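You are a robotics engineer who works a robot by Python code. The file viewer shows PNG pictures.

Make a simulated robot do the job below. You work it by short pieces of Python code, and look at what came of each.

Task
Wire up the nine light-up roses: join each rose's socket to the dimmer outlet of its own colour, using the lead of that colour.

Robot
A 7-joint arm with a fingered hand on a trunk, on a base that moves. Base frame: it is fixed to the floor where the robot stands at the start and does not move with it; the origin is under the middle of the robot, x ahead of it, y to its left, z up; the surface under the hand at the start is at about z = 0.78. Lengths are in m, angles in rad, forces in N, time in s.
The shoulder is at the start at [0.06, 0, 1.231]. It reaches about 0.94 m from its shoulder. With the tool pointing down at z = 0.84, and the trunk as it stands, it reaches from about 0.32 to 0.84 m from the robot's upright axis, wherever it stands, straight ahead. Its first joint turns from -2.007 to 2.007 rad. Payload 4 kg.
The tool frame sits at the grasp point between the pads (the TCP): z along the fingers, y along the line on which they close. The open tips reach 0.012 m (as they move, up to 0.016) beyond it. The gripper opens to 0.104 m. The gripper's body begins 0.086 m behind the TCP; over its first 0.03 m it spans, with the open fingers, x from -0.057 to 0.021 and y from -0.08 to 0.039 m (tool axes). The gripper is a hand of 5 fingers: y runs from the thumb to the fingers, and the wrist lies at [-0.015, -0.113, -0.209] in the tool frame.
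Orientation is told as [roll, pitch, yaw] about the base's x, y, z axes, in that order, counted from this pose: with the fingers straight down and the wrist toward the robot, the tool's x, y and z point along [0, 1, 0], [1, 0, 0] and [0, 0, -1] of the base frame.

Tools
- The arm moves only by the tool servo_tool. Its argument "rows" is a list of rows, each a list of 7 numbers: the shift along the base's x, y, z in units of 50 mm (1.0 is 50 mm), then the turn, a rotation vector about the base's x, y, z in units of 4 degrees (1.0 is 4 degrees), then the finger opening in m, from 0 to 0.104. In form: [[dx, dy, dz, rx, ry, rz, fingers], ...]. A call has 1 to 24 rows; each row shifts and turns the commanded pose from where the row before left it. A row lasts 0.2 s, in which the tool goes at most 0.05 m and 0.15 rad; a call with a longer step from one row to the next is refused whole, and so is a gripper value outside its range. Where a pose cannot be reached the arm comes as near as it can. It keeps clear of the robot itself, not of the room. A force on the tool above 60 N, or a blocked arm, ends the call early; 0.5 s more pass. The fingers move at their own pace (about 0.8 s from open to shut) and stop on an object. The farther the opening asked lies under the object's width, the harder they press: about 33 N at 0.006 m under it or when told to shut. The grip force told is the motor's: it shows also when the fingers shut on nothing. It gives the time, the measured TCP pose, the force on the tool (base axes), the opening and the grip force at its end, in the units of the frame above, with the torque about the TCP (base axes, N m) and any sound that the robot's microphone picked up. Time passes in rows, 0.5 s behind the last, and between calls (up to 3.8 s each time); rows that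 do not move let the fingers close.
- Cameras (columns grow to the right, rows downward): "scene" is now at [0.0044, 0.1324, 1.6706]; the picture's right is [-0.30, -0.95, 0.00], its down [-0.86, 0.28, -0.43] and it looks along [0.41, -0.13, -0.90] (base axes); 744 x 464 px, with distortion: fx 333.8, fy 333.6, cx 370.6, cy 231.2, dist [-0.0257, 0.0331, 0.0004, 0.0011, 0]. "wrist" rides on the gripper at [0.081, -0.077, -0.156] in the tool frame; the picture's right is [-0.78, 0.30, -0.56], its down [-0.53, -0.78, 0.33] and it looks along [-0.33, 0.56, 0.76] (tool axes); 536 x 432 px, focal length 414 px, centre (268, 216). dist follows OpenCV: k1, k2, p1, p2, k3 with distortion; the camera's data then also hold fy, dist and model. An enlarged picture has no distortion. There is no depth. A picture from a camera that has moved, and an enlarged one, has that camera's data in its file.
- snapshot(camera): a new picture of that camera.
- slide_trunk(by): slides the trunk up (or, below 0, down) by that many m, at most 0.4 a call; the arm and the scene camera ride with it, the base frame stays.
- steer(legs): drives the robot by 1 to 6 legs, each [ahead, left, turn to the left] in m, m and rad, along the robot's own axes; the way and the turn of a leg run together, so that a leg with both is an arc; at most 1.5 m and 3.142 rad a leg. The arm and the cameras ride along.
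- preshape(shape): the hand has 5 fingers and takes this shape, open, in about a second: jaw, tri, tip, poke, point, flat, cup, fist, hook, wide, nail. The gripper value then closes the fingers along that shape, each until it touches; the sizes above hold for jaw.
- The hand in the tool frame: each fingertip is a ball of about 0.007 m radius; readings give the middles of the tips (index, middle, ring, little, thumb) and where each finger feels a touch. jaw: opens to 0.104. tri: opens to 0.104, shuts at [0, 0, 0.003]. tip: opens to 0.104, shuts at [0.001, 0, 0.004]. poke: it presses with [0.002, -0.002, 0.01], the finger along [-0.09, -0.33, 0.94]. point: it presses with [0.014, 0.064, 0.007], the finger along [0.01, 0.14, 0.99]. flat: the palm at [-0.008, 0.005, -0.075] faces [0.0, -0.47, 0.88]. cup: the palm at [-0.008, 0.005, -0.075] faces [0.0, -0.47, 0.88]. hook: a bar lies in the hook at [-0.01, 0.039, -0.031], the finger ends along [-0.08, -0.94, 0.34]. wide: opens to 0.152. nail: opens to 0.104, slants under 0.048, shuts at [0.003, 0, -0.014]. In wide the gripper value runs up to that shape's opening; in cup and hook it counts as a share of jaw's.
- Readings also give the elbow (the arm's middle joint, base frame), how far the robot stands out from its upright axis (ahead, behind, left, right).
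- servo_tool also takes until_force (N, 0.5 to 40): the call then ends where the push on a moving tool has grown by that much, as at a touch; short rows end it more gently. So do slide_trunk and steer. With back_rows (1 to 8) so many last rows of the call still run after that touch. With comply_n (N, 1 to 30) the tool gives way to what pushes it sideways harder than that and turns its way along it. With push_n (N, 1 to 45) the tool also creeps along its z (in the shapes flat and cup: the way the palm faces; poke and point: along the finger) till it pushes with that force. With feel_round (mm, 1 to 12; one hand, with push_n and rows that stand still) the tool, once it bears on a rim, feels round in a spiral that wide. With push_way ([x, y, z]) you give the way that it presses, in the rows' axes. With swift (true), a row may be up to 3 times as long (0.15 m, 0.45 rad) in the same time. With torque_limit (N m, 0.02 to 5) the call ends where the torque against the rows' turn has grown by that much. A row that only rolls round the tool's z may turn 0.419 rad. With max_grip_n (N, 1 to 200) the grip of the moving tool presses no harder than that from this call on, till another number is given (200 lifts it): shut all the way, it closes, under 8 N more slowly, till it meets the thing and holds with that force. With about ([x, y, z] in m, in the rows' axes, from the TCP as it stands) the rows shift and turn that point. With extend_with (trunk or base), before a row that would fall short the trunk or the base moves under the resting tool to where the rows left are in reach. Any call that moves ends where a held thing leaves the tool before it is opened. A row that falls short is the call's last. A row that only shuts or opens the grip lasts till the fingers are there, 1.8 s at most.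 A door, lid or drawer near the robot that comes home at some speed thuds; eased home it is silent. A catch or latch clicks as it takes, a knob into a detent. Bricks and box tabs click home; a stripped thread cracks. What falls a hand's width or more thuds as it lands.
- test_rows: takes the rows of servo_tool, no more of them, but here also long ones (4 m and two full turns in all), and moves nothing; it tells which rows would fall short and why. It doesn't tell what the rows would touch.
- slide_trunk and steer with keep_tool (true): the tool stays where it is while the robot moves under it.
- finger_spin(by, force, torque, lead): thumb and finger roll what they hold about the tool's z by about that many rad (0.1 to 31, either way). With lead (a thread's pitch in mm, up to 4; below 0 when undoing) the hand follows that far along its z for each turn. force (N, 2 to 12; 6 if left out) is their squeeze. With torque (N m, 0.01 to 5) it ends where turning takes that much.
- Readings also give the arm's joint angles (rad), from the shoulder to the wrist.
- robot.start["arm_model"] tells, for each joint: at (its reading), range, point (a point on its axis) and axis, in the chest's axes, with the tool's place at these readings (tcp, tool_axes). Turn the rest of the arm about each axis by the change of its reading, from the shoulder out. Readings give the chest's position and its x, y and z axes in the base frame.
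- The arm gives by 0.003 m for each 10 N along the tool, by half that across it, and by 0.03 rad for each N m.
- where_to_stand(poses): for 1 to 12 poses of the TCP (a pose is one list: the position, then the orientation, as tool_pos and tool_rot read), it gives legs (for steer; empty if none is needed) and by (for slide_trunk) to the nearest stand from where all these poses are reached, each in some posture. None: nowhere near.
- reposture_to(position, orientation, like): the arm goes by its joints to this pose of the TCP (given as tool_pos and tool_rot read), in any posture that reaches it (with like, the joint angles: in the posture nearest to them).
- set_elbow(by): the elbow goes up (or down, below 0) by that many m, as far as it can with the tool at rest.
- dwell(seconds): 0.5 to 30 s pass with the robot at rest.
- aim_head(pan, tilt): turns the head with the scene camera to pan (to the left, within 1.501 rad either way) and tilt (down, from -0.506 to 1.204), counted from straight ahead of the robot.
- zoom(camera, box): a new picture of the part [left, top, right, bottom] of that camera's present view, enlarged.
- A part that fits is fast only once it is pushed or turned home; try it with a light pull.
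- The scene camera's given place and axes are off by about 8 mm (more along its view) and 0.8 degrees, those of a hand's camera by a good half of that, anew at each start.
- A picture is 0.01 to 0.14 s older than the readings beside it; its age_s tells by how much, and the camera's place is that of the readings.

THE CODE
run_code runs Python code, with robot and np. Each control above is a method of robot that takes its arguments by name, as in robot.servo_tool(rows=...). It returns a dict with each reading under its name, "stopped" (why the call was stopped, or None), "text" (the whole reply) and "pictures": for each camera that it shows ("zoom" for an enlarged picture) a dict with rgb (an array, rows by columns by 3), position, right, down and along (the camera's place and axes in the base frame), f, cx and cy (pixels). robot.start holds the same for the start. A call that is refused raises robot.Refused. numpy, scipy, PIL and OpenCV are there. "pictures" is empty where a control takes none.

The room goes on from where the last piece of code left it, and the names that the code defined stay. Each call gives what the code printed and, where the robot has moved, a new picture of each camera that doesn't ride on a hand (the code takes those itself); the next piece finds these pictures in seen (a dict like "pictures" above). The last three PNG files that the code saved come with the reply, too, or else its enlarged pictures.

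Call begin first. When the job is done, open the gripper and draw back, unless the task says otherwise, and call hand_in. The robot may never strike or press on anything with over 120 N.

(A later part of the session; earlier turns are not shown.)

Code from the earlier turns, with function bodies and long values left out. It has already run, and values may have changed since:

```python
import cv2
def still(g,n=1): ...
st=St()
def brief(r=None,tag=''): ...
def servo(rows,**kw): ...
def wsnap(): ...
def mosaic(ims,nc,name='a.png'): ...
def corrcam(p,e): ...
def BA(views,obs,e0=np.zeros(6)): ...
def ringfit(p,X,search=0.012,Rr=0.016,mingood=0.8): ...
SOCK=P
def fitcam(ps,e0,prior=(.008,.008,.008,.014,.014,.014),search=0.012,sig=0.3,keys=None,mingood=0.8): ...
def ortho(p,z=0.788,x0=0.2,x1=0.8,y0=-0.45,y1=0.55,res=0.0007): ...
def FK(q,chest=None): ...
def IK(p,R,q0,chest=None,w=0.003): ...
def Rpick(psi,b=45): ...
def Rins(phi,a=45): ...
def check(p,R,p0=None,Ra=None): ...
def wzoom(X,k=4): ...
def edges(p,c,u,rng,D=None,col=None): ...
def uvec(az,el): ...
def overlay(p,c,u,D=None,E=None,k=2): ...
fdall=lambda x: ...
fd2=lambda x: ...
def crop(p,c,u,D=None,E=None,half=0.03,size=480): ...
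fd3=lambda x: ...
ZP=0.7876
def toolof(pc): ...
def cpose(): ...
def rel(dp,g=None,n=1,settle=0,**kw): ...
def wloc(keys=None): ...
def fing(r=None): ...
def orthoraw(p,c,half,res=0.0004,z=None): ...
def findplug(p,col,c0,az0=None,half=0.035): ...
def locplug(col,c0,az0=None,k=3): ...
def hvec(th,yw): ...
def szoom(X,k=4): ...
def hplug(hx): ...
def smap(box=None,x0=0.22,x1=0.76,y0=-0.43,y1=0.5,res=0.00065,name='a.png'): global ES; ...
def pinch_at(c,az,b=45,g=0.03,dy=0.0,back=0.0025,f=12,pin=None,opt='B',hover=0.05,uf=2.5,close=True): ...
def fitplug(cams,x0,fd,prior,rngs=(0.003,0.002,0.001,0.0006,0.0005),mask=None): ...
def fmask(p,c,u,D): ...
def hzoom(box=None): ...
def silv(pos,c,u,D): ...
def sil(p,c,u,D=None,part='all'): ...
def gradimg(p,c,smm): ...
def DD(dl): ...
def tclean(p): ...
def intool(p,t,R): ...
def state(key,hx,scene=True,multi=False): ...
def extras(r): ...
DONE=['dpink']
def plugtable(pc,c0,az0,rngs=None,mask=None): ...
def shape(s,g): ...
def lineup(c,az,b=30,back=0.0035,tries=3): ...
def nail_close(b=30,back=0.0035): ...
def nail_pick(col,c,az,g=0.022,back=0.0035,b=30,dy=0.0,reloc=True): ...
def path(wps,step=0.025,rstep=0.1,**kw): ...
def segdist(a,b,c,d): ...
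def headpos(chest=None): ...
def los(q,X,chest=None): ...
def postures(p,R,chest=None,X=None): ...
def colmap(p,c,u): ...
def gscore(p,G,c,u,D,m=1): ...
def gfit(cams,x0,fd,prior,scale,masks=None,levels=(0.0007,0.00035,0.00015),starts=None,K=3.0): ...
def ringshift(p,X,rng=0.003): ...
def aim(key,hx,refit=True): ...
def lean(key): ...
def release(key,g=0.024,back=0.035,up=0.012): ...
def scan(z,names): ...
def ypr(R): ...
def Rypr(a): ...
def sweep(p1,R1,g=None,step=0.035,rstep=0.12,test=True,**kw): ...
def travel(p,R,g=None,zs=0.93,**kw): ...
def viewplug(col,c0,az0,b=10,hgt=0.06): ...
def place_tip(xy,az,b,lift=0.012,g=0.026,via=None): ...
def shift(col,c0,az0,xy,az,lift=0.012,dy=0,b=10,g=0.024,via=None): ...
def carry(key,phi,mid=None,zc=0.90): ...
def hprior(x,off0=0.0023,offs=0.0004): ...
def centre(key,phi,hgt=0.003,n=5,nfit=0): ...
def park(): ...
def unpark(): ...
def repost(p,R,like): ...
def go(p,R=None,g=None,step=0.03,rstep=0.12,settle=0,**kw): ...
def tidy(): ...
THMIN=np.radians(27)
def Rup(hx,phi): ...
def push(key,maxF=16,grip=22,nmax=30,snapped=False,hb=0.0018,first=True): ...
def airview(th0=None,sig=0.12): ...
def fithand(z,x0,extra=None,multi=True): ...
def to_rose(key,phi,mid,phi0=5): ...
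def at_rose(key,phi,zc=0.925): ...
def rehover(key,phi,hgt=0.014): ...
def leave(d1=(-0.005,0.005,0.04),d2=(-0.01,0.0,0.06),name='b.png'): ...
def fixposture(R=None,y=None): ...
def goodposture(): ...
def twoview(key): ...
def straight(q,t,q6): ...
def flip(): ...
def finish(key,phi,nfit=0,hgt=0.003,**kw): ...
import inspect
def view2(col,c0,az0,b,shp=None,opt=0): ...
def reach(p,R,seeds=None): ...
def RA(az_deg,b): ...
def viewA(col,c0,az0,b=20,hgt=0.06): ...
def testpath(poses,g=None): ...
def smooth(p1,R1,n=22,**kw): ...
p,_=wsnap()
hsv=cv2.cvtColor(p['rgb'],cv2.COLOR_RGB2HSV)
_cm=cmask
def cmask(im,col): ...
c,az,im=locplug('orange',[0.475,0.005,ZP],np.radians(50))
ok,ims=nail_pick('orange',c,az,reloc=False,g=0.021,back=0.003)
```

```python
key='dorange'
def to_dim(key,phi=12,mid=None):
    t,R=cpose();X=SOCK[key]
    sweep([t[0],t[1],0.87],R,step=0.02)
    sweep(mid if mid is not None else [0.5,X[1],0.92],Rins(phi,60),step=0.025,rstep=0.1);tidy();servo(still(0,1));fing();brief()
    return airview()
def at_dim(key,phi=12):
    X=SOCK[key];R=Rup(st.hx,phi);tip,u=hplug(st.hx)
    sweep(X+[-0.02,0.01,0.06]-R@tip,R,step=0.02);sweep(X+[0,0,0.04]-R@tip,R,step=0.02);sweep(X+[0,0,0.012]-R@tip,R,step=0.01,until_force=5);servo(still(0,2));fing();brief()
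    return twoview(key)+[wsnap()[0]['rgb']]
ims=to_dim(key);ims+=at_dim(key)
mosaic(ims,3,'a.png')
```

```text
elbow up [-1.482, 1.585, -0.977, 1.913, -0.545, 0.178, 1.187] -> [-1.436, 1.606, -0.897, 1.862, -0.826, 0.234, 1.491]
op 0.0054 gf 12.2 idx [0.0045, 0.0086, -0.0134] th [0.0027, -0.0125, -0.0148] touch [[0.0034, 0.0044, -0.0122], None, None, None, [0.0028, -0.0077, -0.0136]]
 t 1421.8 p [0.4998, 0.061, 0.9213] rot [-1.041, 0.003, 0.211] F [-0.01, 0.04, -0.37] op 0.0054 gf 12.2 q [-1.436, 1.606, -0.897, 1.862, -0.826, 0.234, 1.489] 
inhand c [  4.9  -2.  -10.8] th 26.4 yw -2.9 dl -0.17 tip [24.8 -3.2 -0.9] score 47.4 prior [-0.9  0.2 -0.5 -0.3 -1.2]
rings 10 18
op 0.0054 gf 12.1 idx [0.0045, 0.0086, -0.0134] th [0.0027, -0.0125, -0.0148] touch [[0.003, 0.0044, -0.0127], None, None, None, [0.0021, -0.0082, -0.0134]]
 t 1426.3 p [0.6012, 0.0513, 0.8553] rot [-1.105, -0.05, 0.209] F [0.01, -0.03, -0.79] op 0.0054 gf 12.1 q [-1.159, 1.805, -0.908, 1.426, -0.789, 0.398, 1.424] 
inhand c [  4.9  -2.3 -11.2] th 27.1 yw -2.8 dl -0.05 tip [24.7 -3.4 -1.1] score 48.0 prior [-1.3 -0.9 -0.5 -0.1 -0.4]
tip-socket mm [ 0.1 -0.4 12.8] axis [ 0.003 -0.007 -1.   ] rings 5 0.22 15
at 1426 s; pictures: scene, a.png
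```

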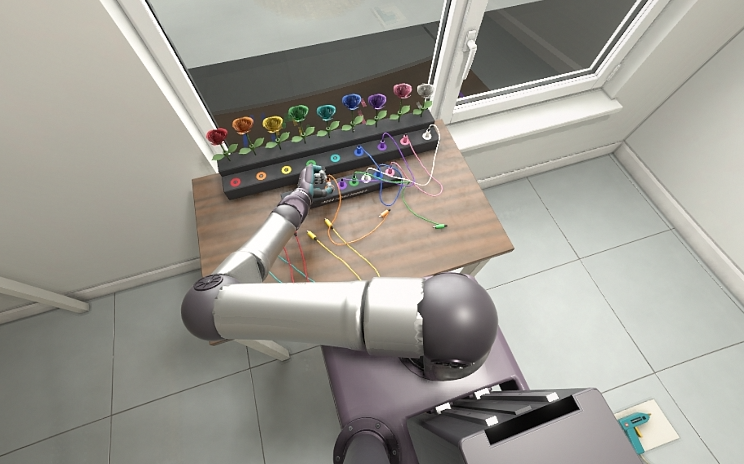

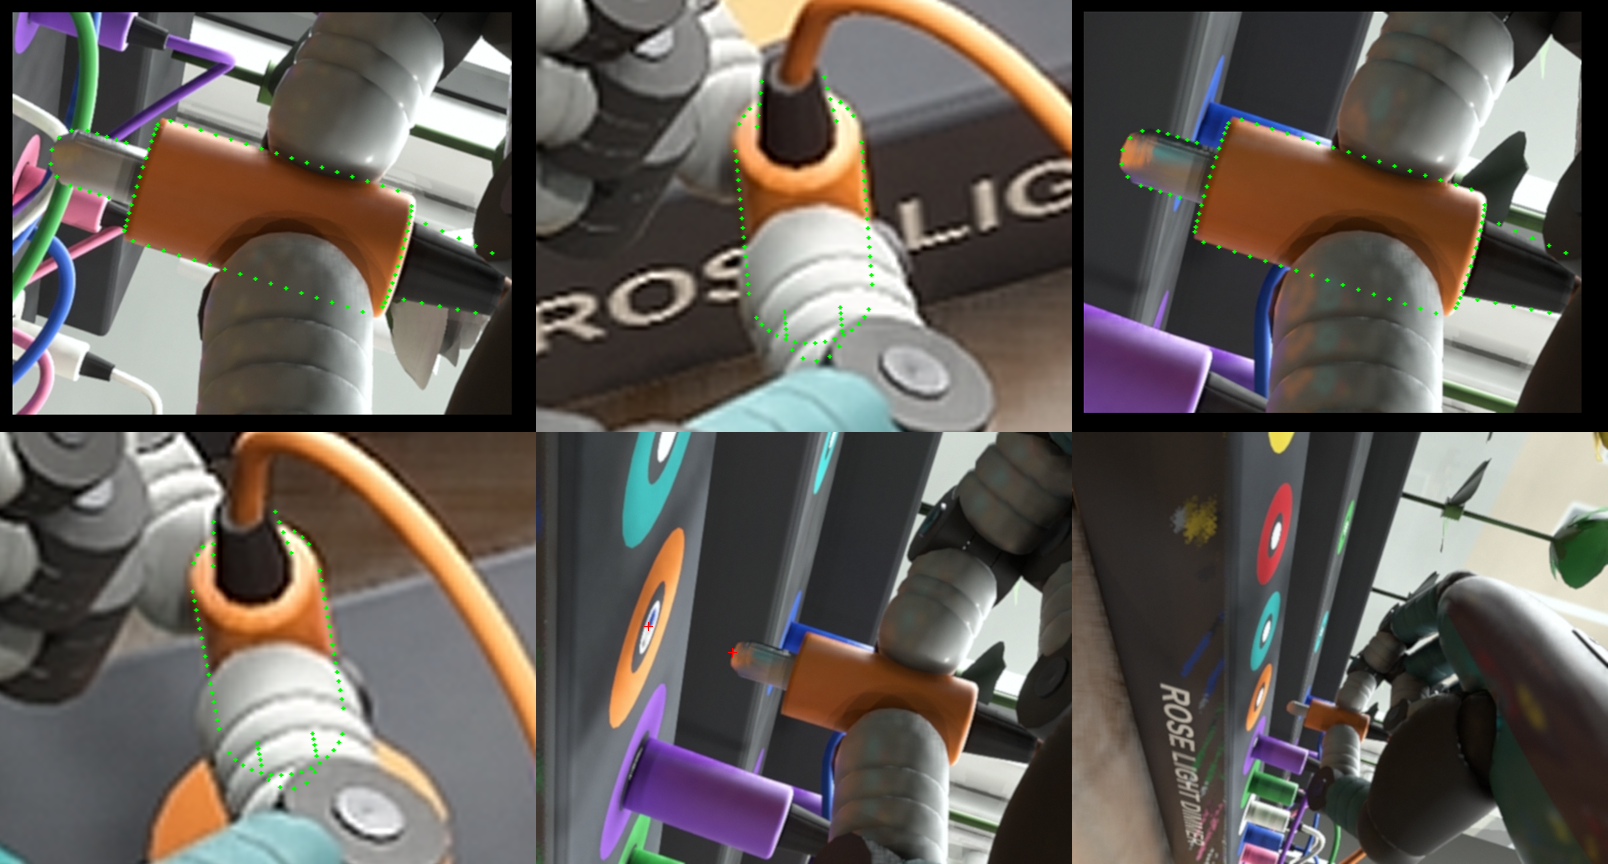

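```python
sn,ims=finish(key,12);print(sn,DONE);brief()
mosaic(ims,3,'a.png')
```

```text
tip-socket mm [-0.1  0.2 12.8] axis [ 0.003 -0.007 -1.   ] ringshift mm [-0.  0.] q 0.41
tip-socket mm [ 0.4 -0.2  3.5] axis [ 0.004  0.001 -1.   ] ringshift mm [-1.1 -0.2] q 0.41
-0.7:(-0.4 -0.0 -0.6) -2.0:(-0.3 -0.2 -0.0) -3.2:(-0.1 0.2 -0.2) -3.5:(0.3 -0.1 -0.1) -3.9:(0.0 -1.1 1.5) -5.4:(0.4 -0.4 2.2) -5.5:(0.5 -0.4 2.8) -7.4:(-0.2 -0.3 3.3) -7.6:(-0.4 -0.1 4.8) -7.3:(-0.2 0.0 5.1) -7.7:(-0.4 -0.5 6.1) -10.0:(-0.6 -0.4 8.3) -10.3:(-0.5 -0.4 8.8) -10.5:(-0.6 -0.2 9.3) -11.4:(0.0 -0.8 9.9) -13.1:(-0.7 -1.0 8.0)*snap -13.9:(0.1 -2.1 8.3) -14.3:(0.8 -2.4 8.4) -14.4:(0.1 -3.6 11.4)
op 0.0045 gf 21.6 idx [0.0038, 0.0082, -0.0138] th [0.0017, -0.0119, -0.015] touch [[0.0023, 0.004, -0.0094], None, None, None, [0.0041, -0.0083, -0.0099]]
pull [4.34, 2.84, 3.46, 1.52, 1.13, -2.08]
withdrawn None None
True ['dpink', 'rpink', 'dblue', 'dwhite', 'rwhite', 'rblue', 'dgreen', 'rpurple', 'dpurple', 'dorange']
 t 1450.2 p [0.5904, 0.0884, 0.8453] rot [-1.097, -0.053, 0.218] F [0.0, 0.0, -0.5] op 0.0236 gf 0.0 q [-1.143, 1.747, -0.794, 1.37, -0.897, 0.524, 1.466]
at 1450 s; pictures: scene, a.png
```

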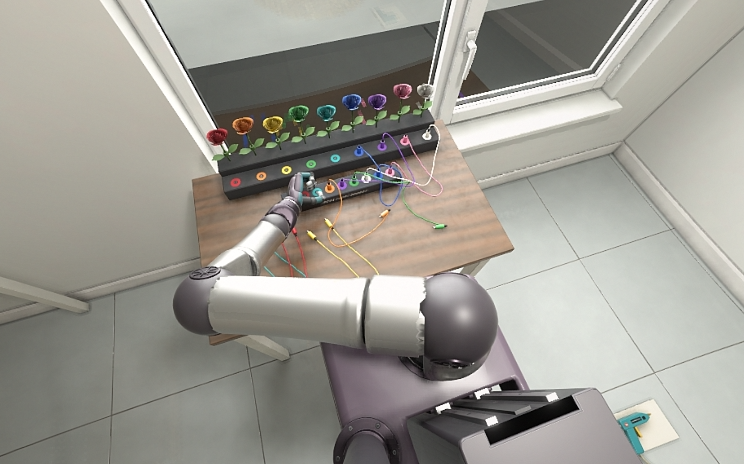

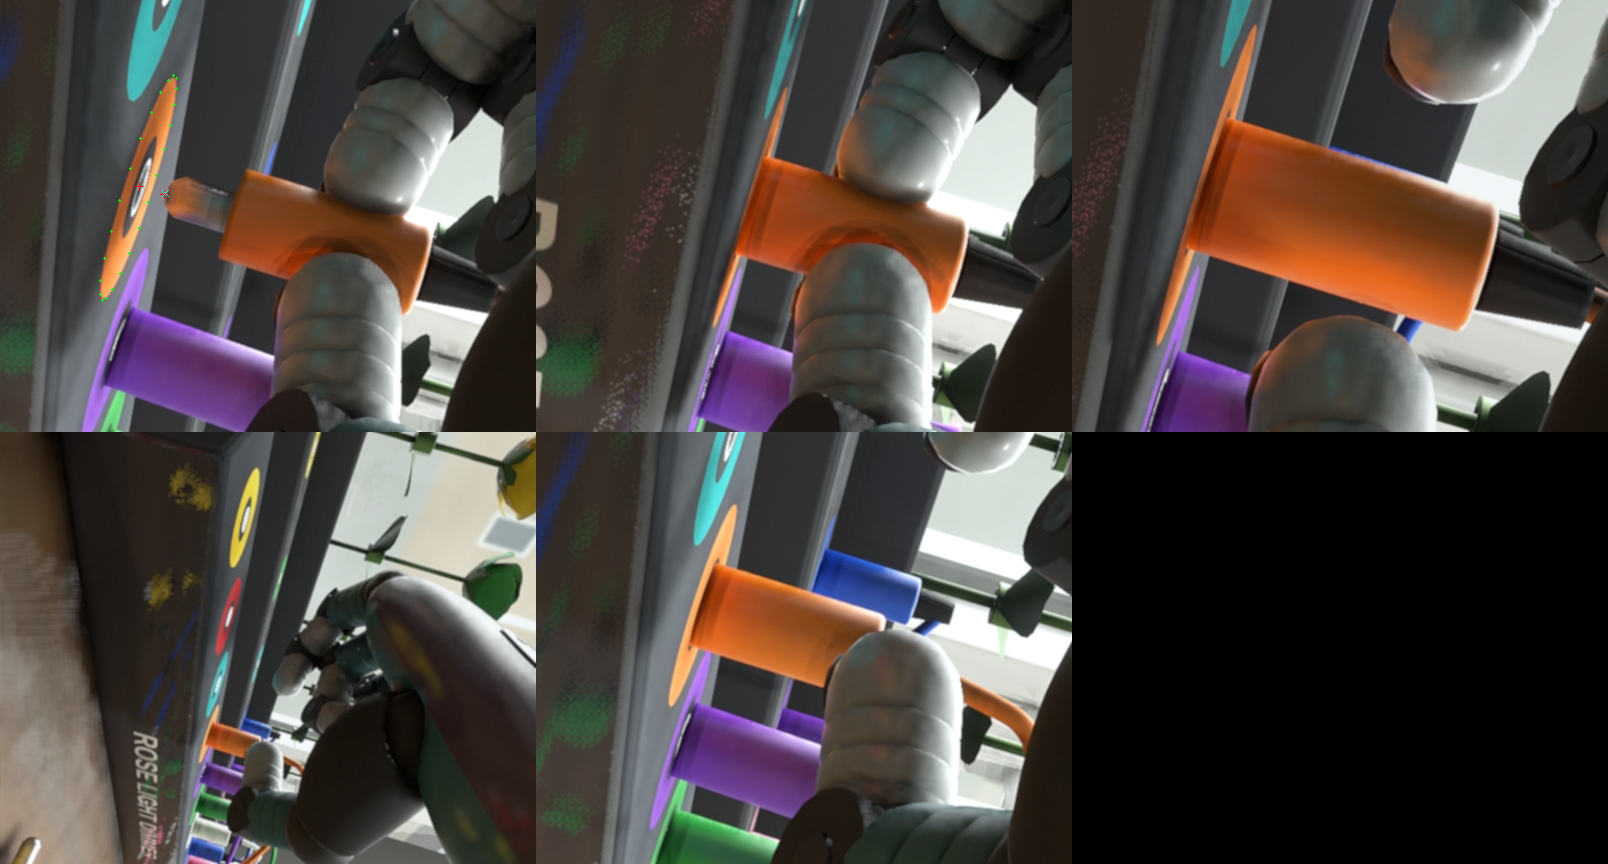

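```python
if leave(): 
    sweep([0.5,0.1,1.0],Rins(0,20));goodposture()
    park(); smap();brief()
```

```text
None None
None None
 t 1465.1 p [0.2187, -0.4477, 1.0014] rot [0.002, -0.004, -0.695] F [-0.07, 0.13, -0.33] op 0.0236 gf 0.0 q [1.463, 0.684, 0.058, 1.955, -1.555, -0.379, 0.923]
at 1465 s; pictures: scene, b.png, a.png
```

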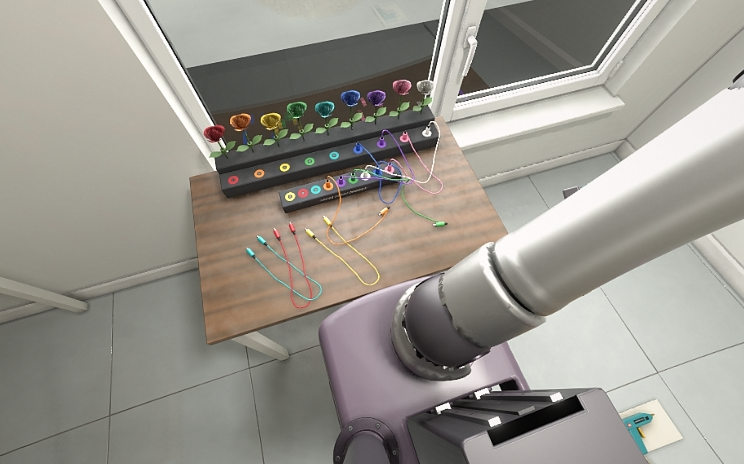

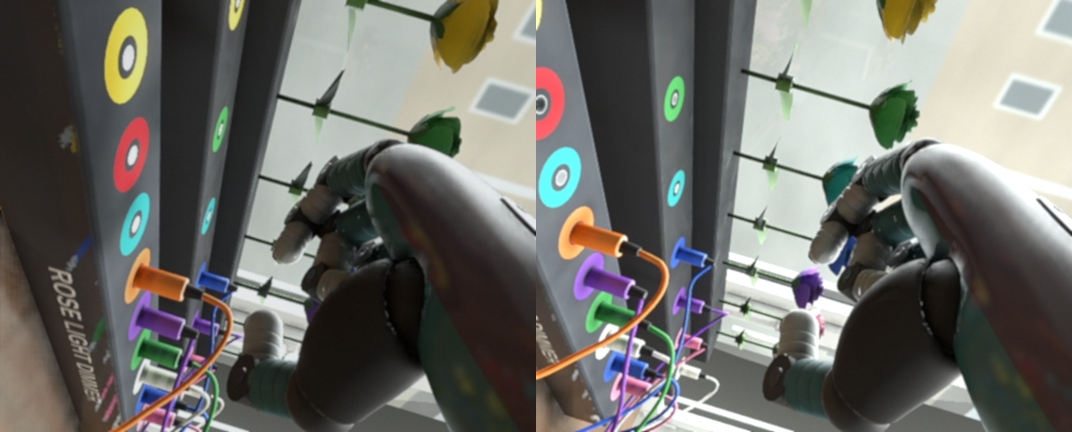

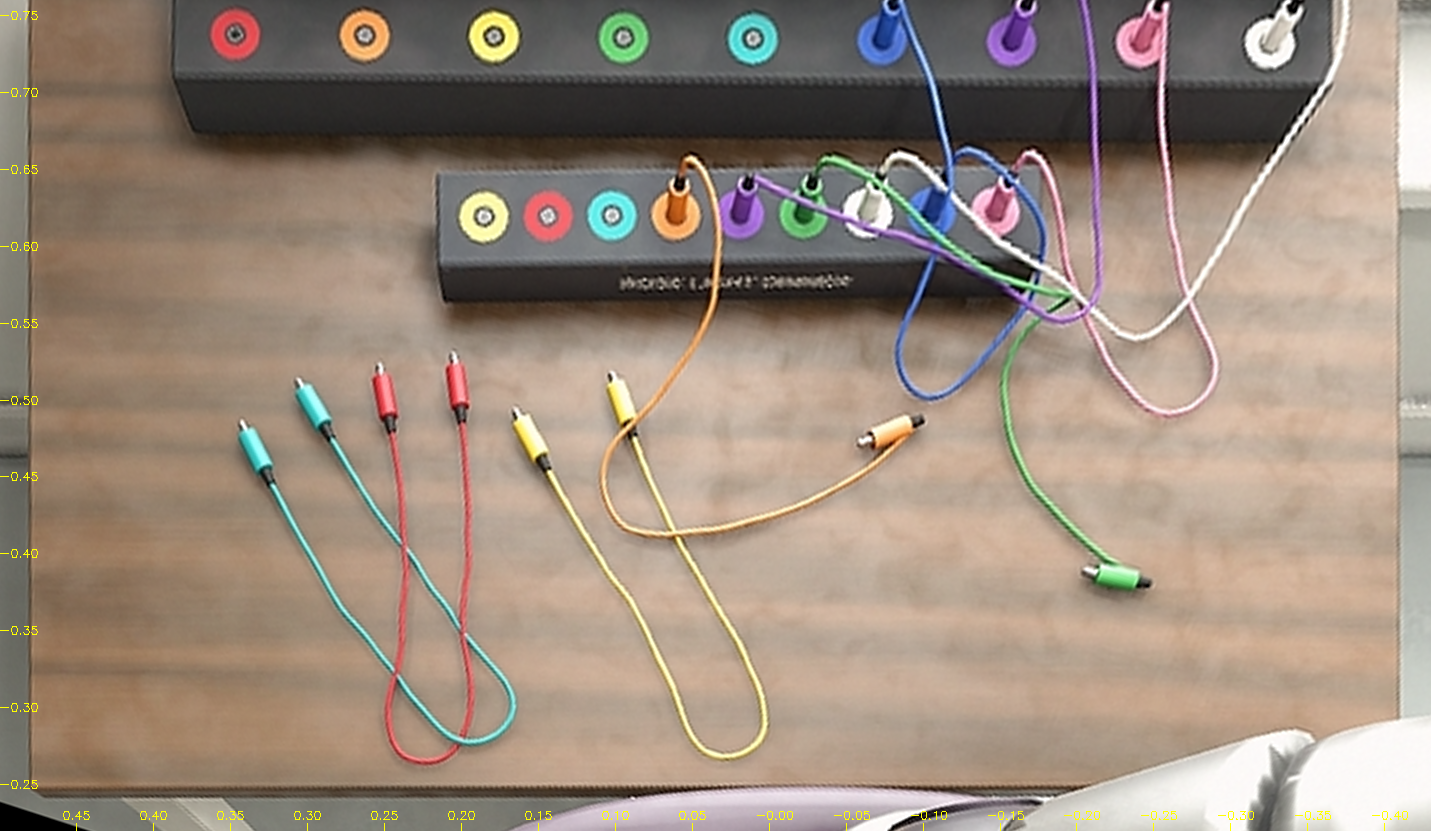

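```python
unpark()
c,az,im=view2('red',[0.502,0.25],8,10,'tip')
if c is not None and st.r['joint angles'][5]<0:
    ok=pinch_at(c,az,b=10,g=0.022,hover=0.03,f=7,back=0.0)
    i1=hzoom()['rgb']
    if ok and st.r.get('touch'):
        ok=place_tip([0.41,0.415],np.radians(48),10,lift=0.055,via=[[0.47,0.34]])
    mosaic([im,i1,wsnap()[0]['rgb']],3,'a.png');print(ok);brief()
```

```text
plug red [0.5008 0.2499 0.7876] az 10.2 inl 43.8 seed [0.5005 0.249 ] 10.3 area 319 rings 3
 t 1483.3 p [0.4413, 0.262, 1.0195] rot [0.169, 0.005, -1.431] F [0.0, -0.8, -0.4] op 0.0405 gf 0.1 q [-0.698, 0.782, 0.223, 1.63, 2.375, -1.246, -0.323] 
plug red [0.5007 0.2498 0.7876] az 10.6 inl 43.0 seed [0.5005 0.2489] 10.2 area 315 rings 3
elbow up [-0.691, 1.213, 0.168, 1.412, 2.211, -1.052, -0.215] -> [-0.691, 1.213, 0.168, 1.414, 2.211, -1.052, -0.215]
 t 1485.7 p [0.4802, 0.2626, 0.8498] rot [0.178, 0.003, -1.393] F [-0.2, 1.1, 0.0] op 0.0405 gf 0.1 q [-0.691, 1.213, 0.168, 1.414, 2.211, -1.052, -0.215] 
down at [0.373  1.1793 2.3989] ['dyellow']
op 0.0223 gf 0.0 idx [0.0002, 0.0163, 0.0039] th [0.0004, -0.0191, 0.0034] touch None
op 0.0062 gf 6.7 idx [0.0011, 0.0099, 0.0035] th [0.0005, -0.0122, 0.0028] touch [[0.0014, 0.0052, 0.0061], None, None, None, [-0.0004, -0.0055, 0.0052]]
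op 0.0072 gf 6.7 idx [0.0009, 0.0092, 0.0047] th [0.0014, -0.0109, 0.0033] touch [[0.001, 0.0057, 0.005], None, None, None, [0.0006, -0.0071, 0.0056]]
True
 t 1506.1 p [0.4079, 0.4124, 0.8316] rot [0.179, -0.002, -0.731] F [0.5, 0.0, -0.3] op 0.0278 gf 0.1 q [-0.953, 1.271, 0.216, 1.381, 1.915, -0.951, -0.344]
at 1506 s; pictures: scene, a.png
```

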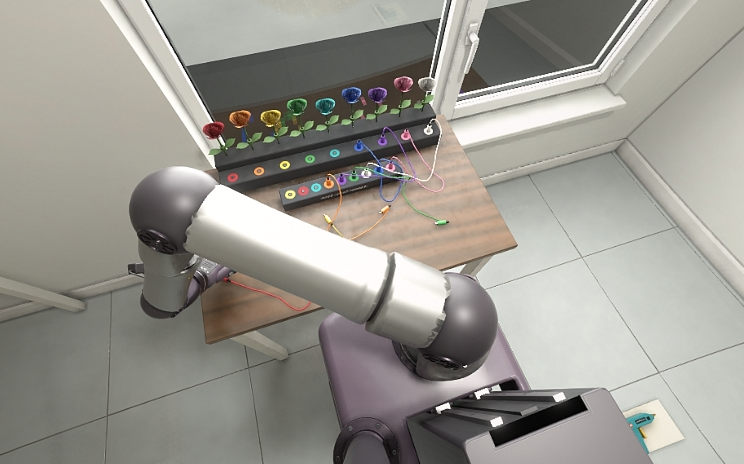

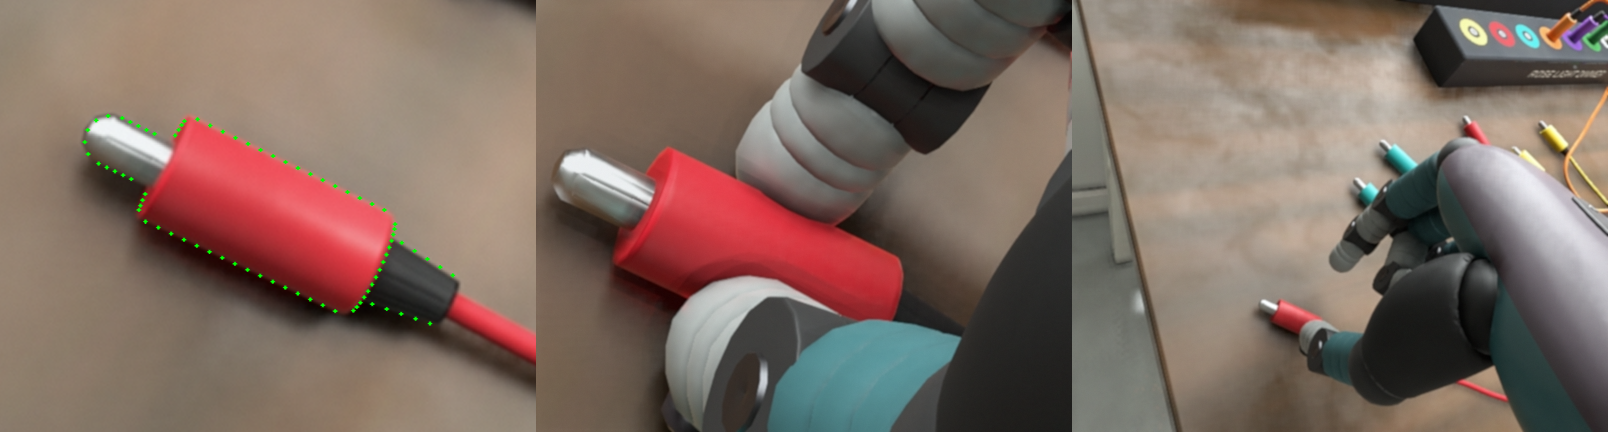

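```python
park();smap();brief()
```

```text
t 1521.2 p [0.2185, -0.451, 1.0005] rot [0.01, -0.002, -0.7] F [-0.5, 0.03, -0.19] op 0.0278 gf 0.0 q [1.689, 0.681, 0.328, 1.944, 1.309, 0.248, -2.019]
at 1521 s; pictures: scene, a.png
```

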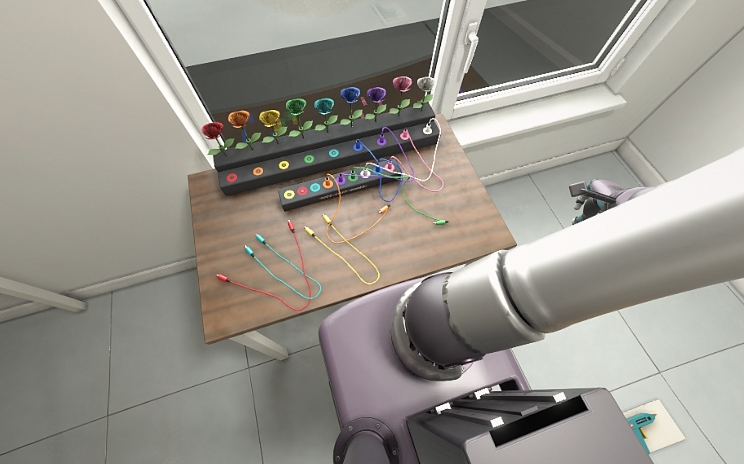

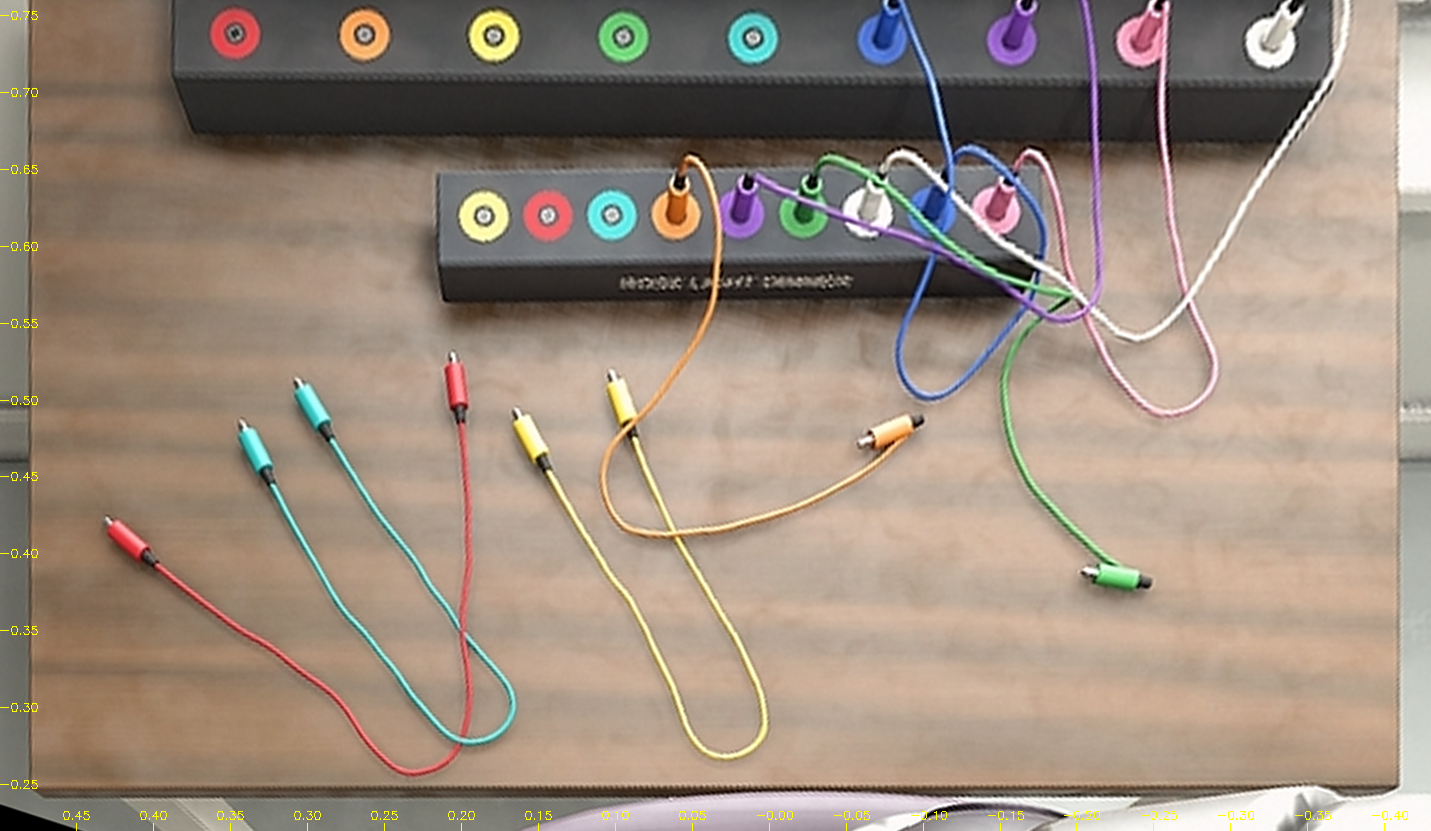

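```python
unpark();goodposture()
c,az,im=view2('teal',[0.468,0.334],28,30,'nail')
if c is not None and st.r['joint angles'][5]<0:
    st.thsig=0.02
    ok,ims=nail_pick('teal',c,az,reloc=False,g=0.021,back=0.003);print(ok);brief()
    mosaic([im]+ims+[wsnap()[0]['rgb']],2,'a.png')
```

```text
t 1528.7 p [0.44, -0.1981, 1.0195] rot [-0.005, 0.002, -0.522] F [-0.1, -0.1, -0.4] op 0.0278 gf 0.1 q [0.443, 0.476, -0.08, 2.21, -0.115, -0.188, 0.138] 
plug teal [0.4655 0.3338 0.7876] az 26.8 inl 50.1 seed [0.4667 0.3331] 27.4 area 315 rings 4
 t 1537.3 p [0.4416, 0.3366, 0.8488] rot [0.526, 0.001, -1.077] F [-0.2, -0.35, -0.12] op 0.0401 gf 0.2 q [-0.995, 1.218, 0.054, 1.599, 1.784, -0.881, 0.34] 
down at [-0.6936 -1.0099  0.9197] []
op 0.0213 gf 0.1 idx [0.003, 0.0175, -0.0137] th [0.0033, -0.018, -0.0151] touch [None, None, None, None, [-0.0027, -0.0205, -0.0073]]
lineup: along -0.3 left 0.8 yaw 0.3 score 66.7
op 0.0062 gf 4.7 idx [0.0045, 0.0094, -0.0126] th [0.0034, -0.0134, -0.0147] touch [[0.0025, 0.0051, -0.0128], None, None, None, [0.003, -0.0067, -0.0136]]
inhand c [  4.3  -1.5 -11. ] th 29.0 yw -1.4 dl 0.02 tip [23.7 -2.1 -0.3] score 47.5 prior [-0.3 -0.5 -0.3 -0.9  0.2]
True
 t 1547.0 p [0.4678, 0.3328, 0.7958] rot [0.521, 0.001, -1.103] F [-0.2, -0.3, -0.7] op 0.0062 gf 4.7 q [-0.948, 1.372, 0.052, 1.445, 1.759, -0.873, 0.332]
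at 1547 s; pictures: scene, a.png
```

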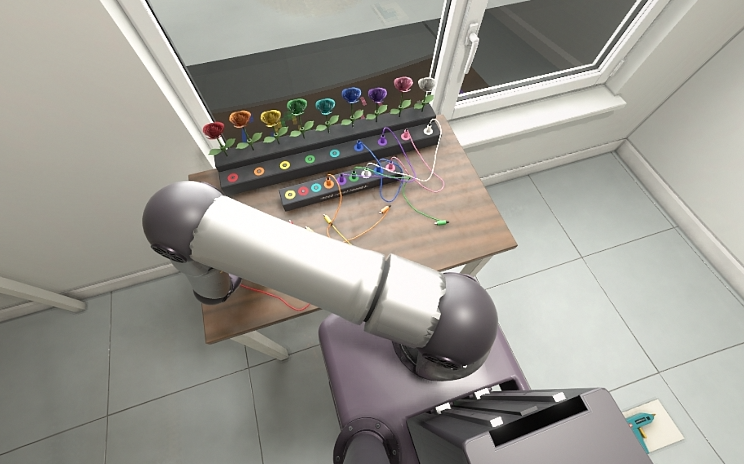

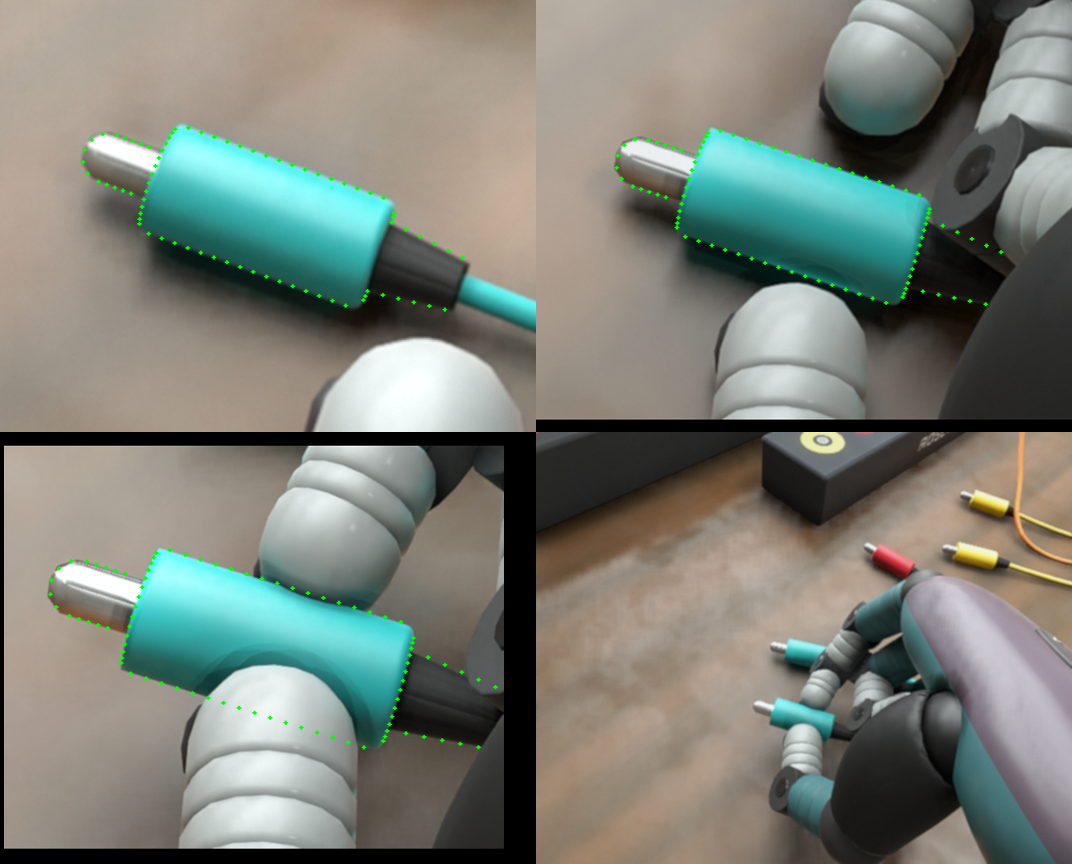

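```python
def regrip():
    rel([0,0,-0.012],n=2);r=rel([0,0,-0.014],n=7,until_force=2.0);brief()
    servo(still(0.018,3),max_grip_n=12);rel([0,0,0.001]);fing()
    ok,im=nail_close(30,0.003);return ok,im
ok,im=regrip();print(ok);brief()
mosaic([im,wsnap()[0]['rgb']],2,'a.png')
```

```text
t 1549.8 p [0.467, 0.3331, 0.7749] rot [0.519, 0.001, -1.103] F [0.0, -0.1, 0.3] op 0.0066 gf 6.7 q [-0.949, 1.433, 0.052, 1.396, 1.747, -0.869, 0.347] STOP stopped in row 7: the force on the tool changed by as much as was asked; the commanded pose now lies on the row's line, as far along as the tool got
op 0.0185 gf 0.2 idx [0.0036, 0.0165, -0.0141] th [0.0032, -0.0172, -0.0153] touch None
op 0.0055 gf 11.9 idx [0.0056, 0.0077, -0.0146] th [0.0026, -0.0134, -0.0164] touch [[0.0042, 0.0041, -0.0119], None, None, None, [0.0044, -0.0076, -0.012]]
inhand c [  5.2  -2.3 -12.4] th 28.4 yw -5.0 dl -0.1 tip [24.6 -4.3 -1.9] score 42.7 prior [ 0.1 -0.3 -0.9 -1.4 -0.7]
True
 t 1556.2 p [0.4672, 0.3332, 0.7961] rot [0.521, 0.001, -1.103] F [0.4, -0.4, -0.7] op 0.0055 gf 11.9 q [-0.941, 1.374, 0.061, 1.445, 1.751, -0.878, 0.333]
at 1556 s; pictures: scene, a.png
```

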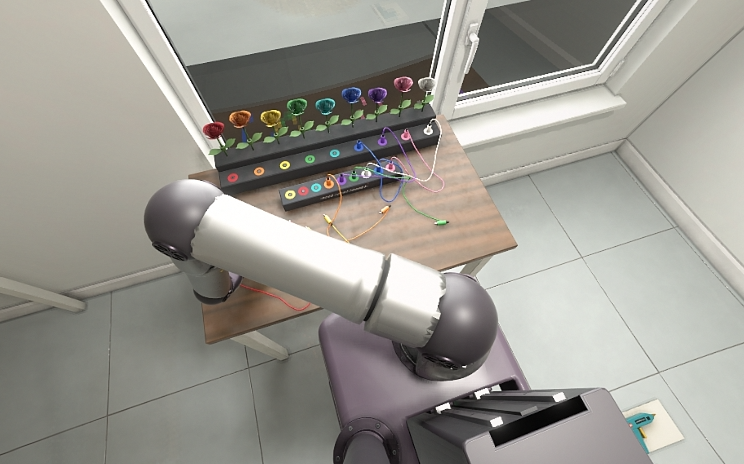

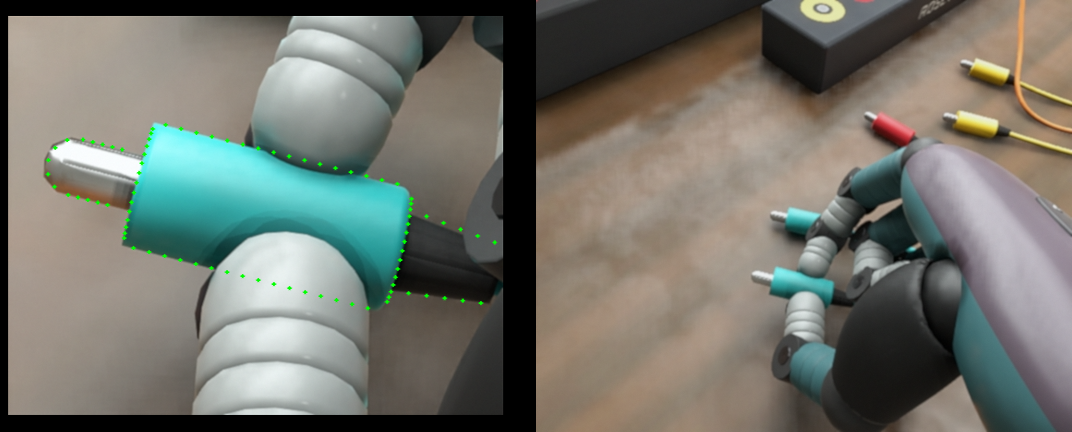

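```python
key='dteal'
t,R=cpose();sweep([0.45,0.32,0.88],R,step=0.02)
sweep([0.44,0.14,0.93],Rpick(40,25),step=0.02);brief()
i0=wsnap()[0]['rgb']
sweep([0.49,0.09,0.93],Rins(12,60),step=0.025,rstep=0.1);tidy();servo(still(0,1));fing();brief()
ims=airview()
mosaic([i0,wsnap()[0]['rgb']]+ims,2,'a.png')
```

```text
t 1560.1 p [0.4401, 0.1388, 0.9314] rot [0.432, 0.003, -0.872] F [-0.2, 0.1, -0.3] op 0.0054 gf 12.3 q [-0.723, 0.852, -0.117, 2.25, 0.998, -0.66, 0.674] 
op 0.0049 gf 12.0 idx [0.0063, 0.0076, -0.0136] th [0.0054, -0.0131, -0.0152] touch [[0.0061, 0.0036, -0.0111], None, None, None, [0.0051, -0.0071, -0.0121]]
 t 1564.8 p [0.4901, 0.0894, 0.9311] rot [-1.041, -0.003, 0.216] F [-0.01, 0.0, -0.58] op 0.0049 gf 12.0 q [-1.012, 1.138, -0.354, 1.897, 1.595, -0.833, -1.372] 
inhand c [  6.   -2.3 -10.4] th 22.1 yw -0.3 dl -0.03 tip [26.6 -2.4 -2. ] score 45.4 prior [-0.3  3.4 -0.1 -0.9 -0.2]
rings 9 14
at 1567 s; pictures: scene, a.png
```

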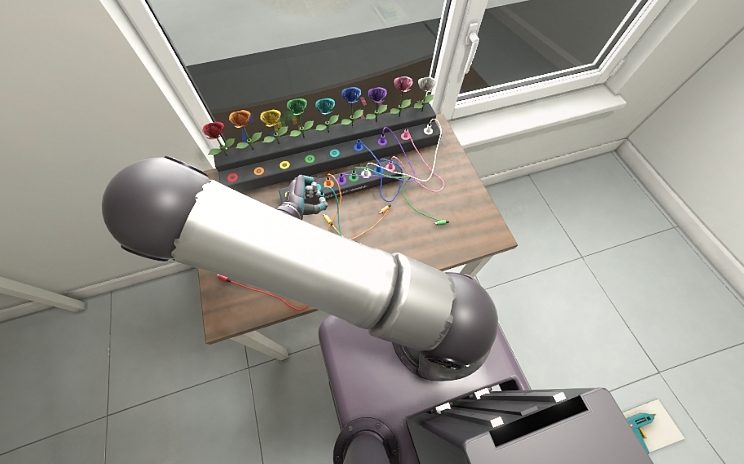

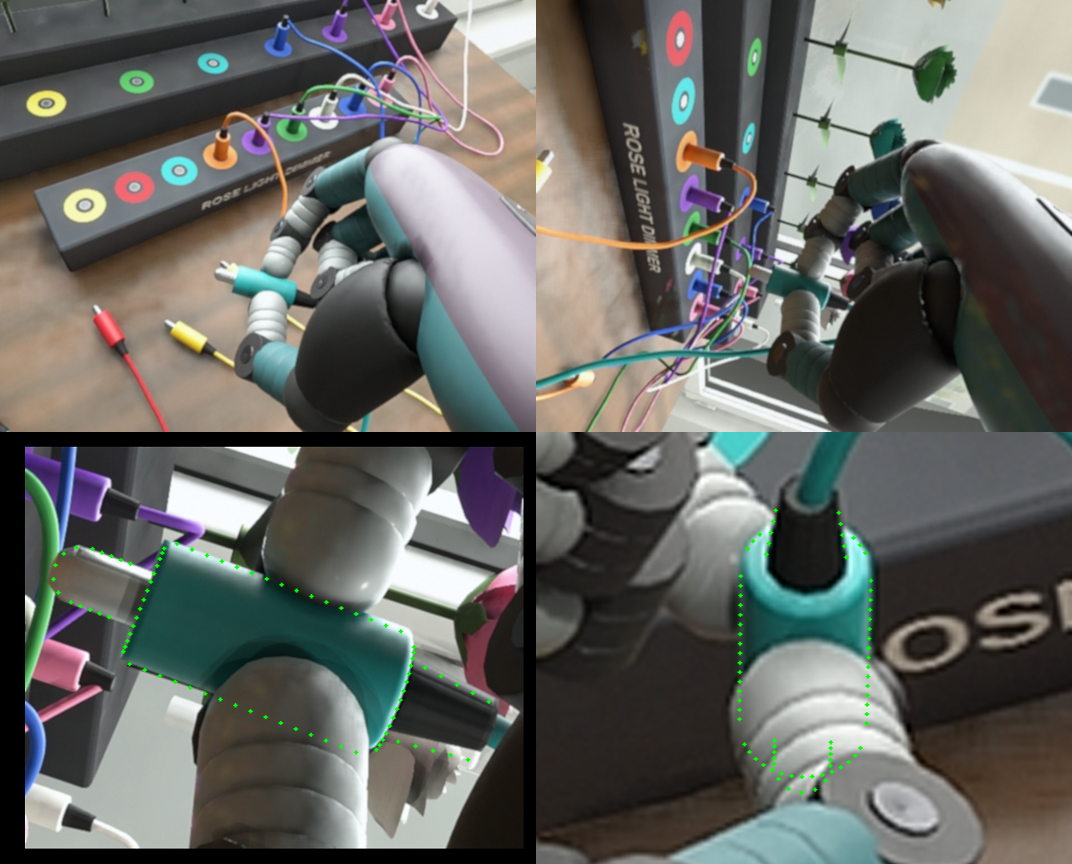

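```python
print(np.degrees(THMIN))
ims=at_dim(key)
mosaic(ims,2,'a.png')
```

```text
27.0
op 0.0049 gf 11.2 idx [0.0063, 0.0076, -0.0136] th [0.0054, -0.0131, -0.0152] touch [[0.006, 0.0039, -0.0115], None, None, None, [0.0054, -0.008, -0.011]]
 t 1571.4 p [0.5998, 0.0893, 0.8551] rot [-1.101, -0.006, 0.21] F [0.02, -0.23, -0.12] op 0.0049 gf 11.2 q [-0.829, 1.442, -0.368, 1.422, 1.663, -0.831, -1.59] 
inhand c [  6.3  -2.4 -10.8] th 21.2 yw -0.5 dl -0.12 tip [27.  -2.6 -2.7] score 39.2 prior [-0.5  2.4 -0.1 -1.1 -0.8]
tip-socket mm [-1.7 -0.3 11.8] axis [-0.024  0.099 -0.995] rings 8 0.36 17
at 1571 s; pictures: scene, a.png
```

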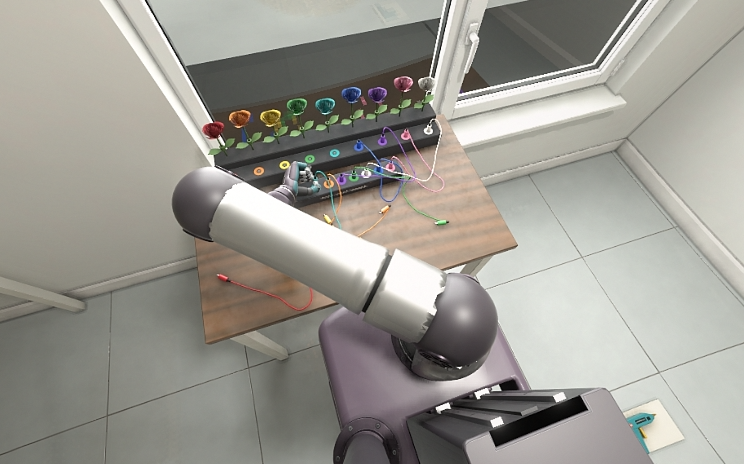

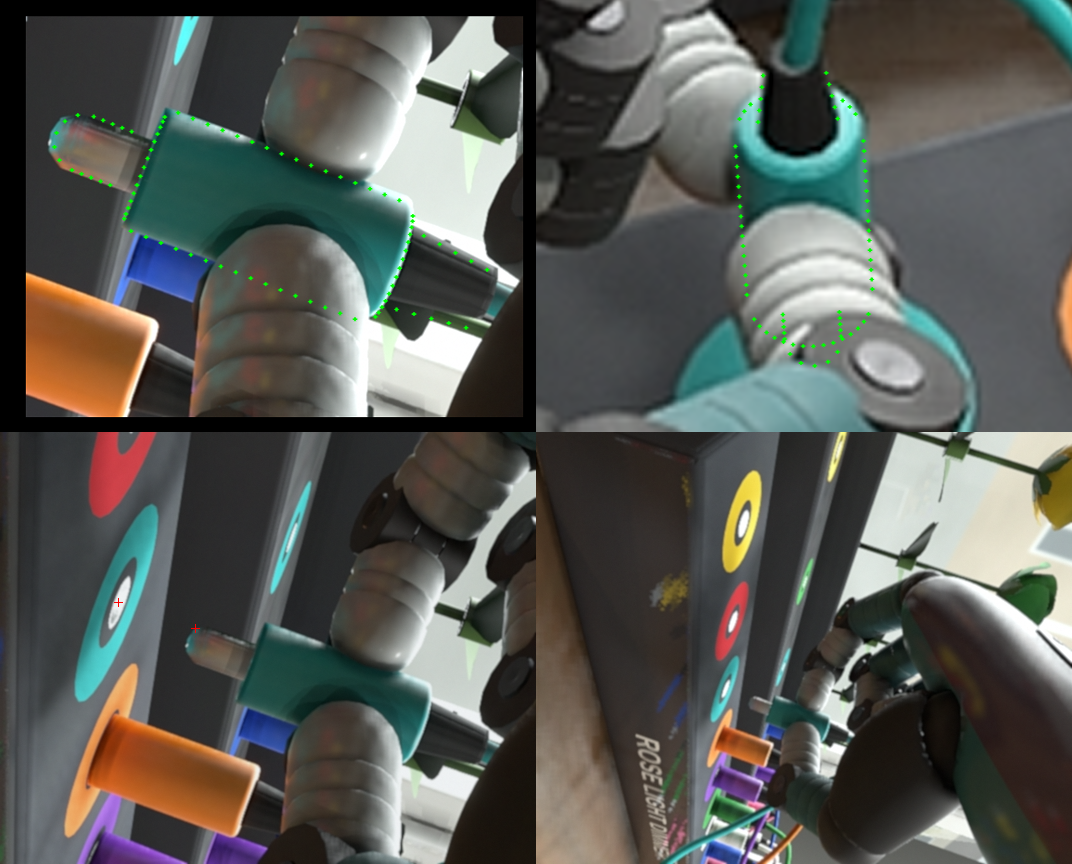

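```python
THMIN=np.radians(26)
sn,ims=finish(key,12);print(sn,DONE);brief()
THMIN=np.radians(27)
mosaic(ims,3,'a.png')
```

```text
tip-socket mm [-1.9  0.1 11.9] axis [-0.024  0.098 -0.995] ringshift mm [ 0.1 -0.6] q 0.38
tip-socket mm [-0.1  0.8  4. ] axis [-0.014  0.082 -0.997] ringshift mm [-0.4 -1. ] q 0.37
tip-socket mm [ 0.2 -0.   3.2] axis [-0.015  0.082 -0.997] ringshift mm [-0.8 -0.6] q 0.36
1.6:(0.0 -0.0 0.1) 0.2:(0.2 0.2 0.6) -2.2:(0.6 0.2 -0.2) -1.0:(-0.2 -0.1 0.4) -4.6:(0.5 0.4 1.4) -4.8:(0.3 -0.8 1.1) -5.7:(0.5 -0.7 2.0) -6.1:(0.5 -2.2 2.7) -6.2:(-0.6 -1.9 4.3) -7.2:(-0.8 -1.9 6.9) -7.1:(-0.5 -1.8 7.2) -7.2:(-1.4 -0.3 7.5) -9.3:(-0.8 -1.0 9.7) -9.6:(-0.3 -2.0 9.8) -8.9:(-1.0 -1.6 12.3) -13.1:(-0.1 -2.7 8.7) -13.9:(0.9 -2.9 9.4) -14.0:(1.0 -3.7 9.3) -13.8:(1.2 -3.0 9.0)*snap -14.3:(0.7 -3.8 10.2) -15.6:(1.9 -4.0 11.9)
op 0.0027 gf 21.9 idx [0.0038, 0.007, -0.0146] th [0.0033, -0.0133, -0.0134] touch [[0.001, 0.0032, -0.0098], None, None, None, [0.0025, -0.0084, -0.0081]]
pull [5.01, 4.24, 4.06, 1.47, -0.37, -3.18]
withdrawn None None
True ['dpink', 'rpink', 'dblue', 'dwhite', 'rwhite', 'rblue', 'dgreen', 'rpurple', 'dpurple', 'dorange', 'dteal']
 t 1599.5 p [0.5941, 0.1265, 0.8444] rot [-1.117, -0.012, 0.208] F [-0.4, 0.5, -0.2] op 0.0241 gf 0.0 q [-0.845, 1.482, -0.302, 1.326, 1.717, -0.929, -1.663]
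at 1599 s; pictures: scene, a.png
```

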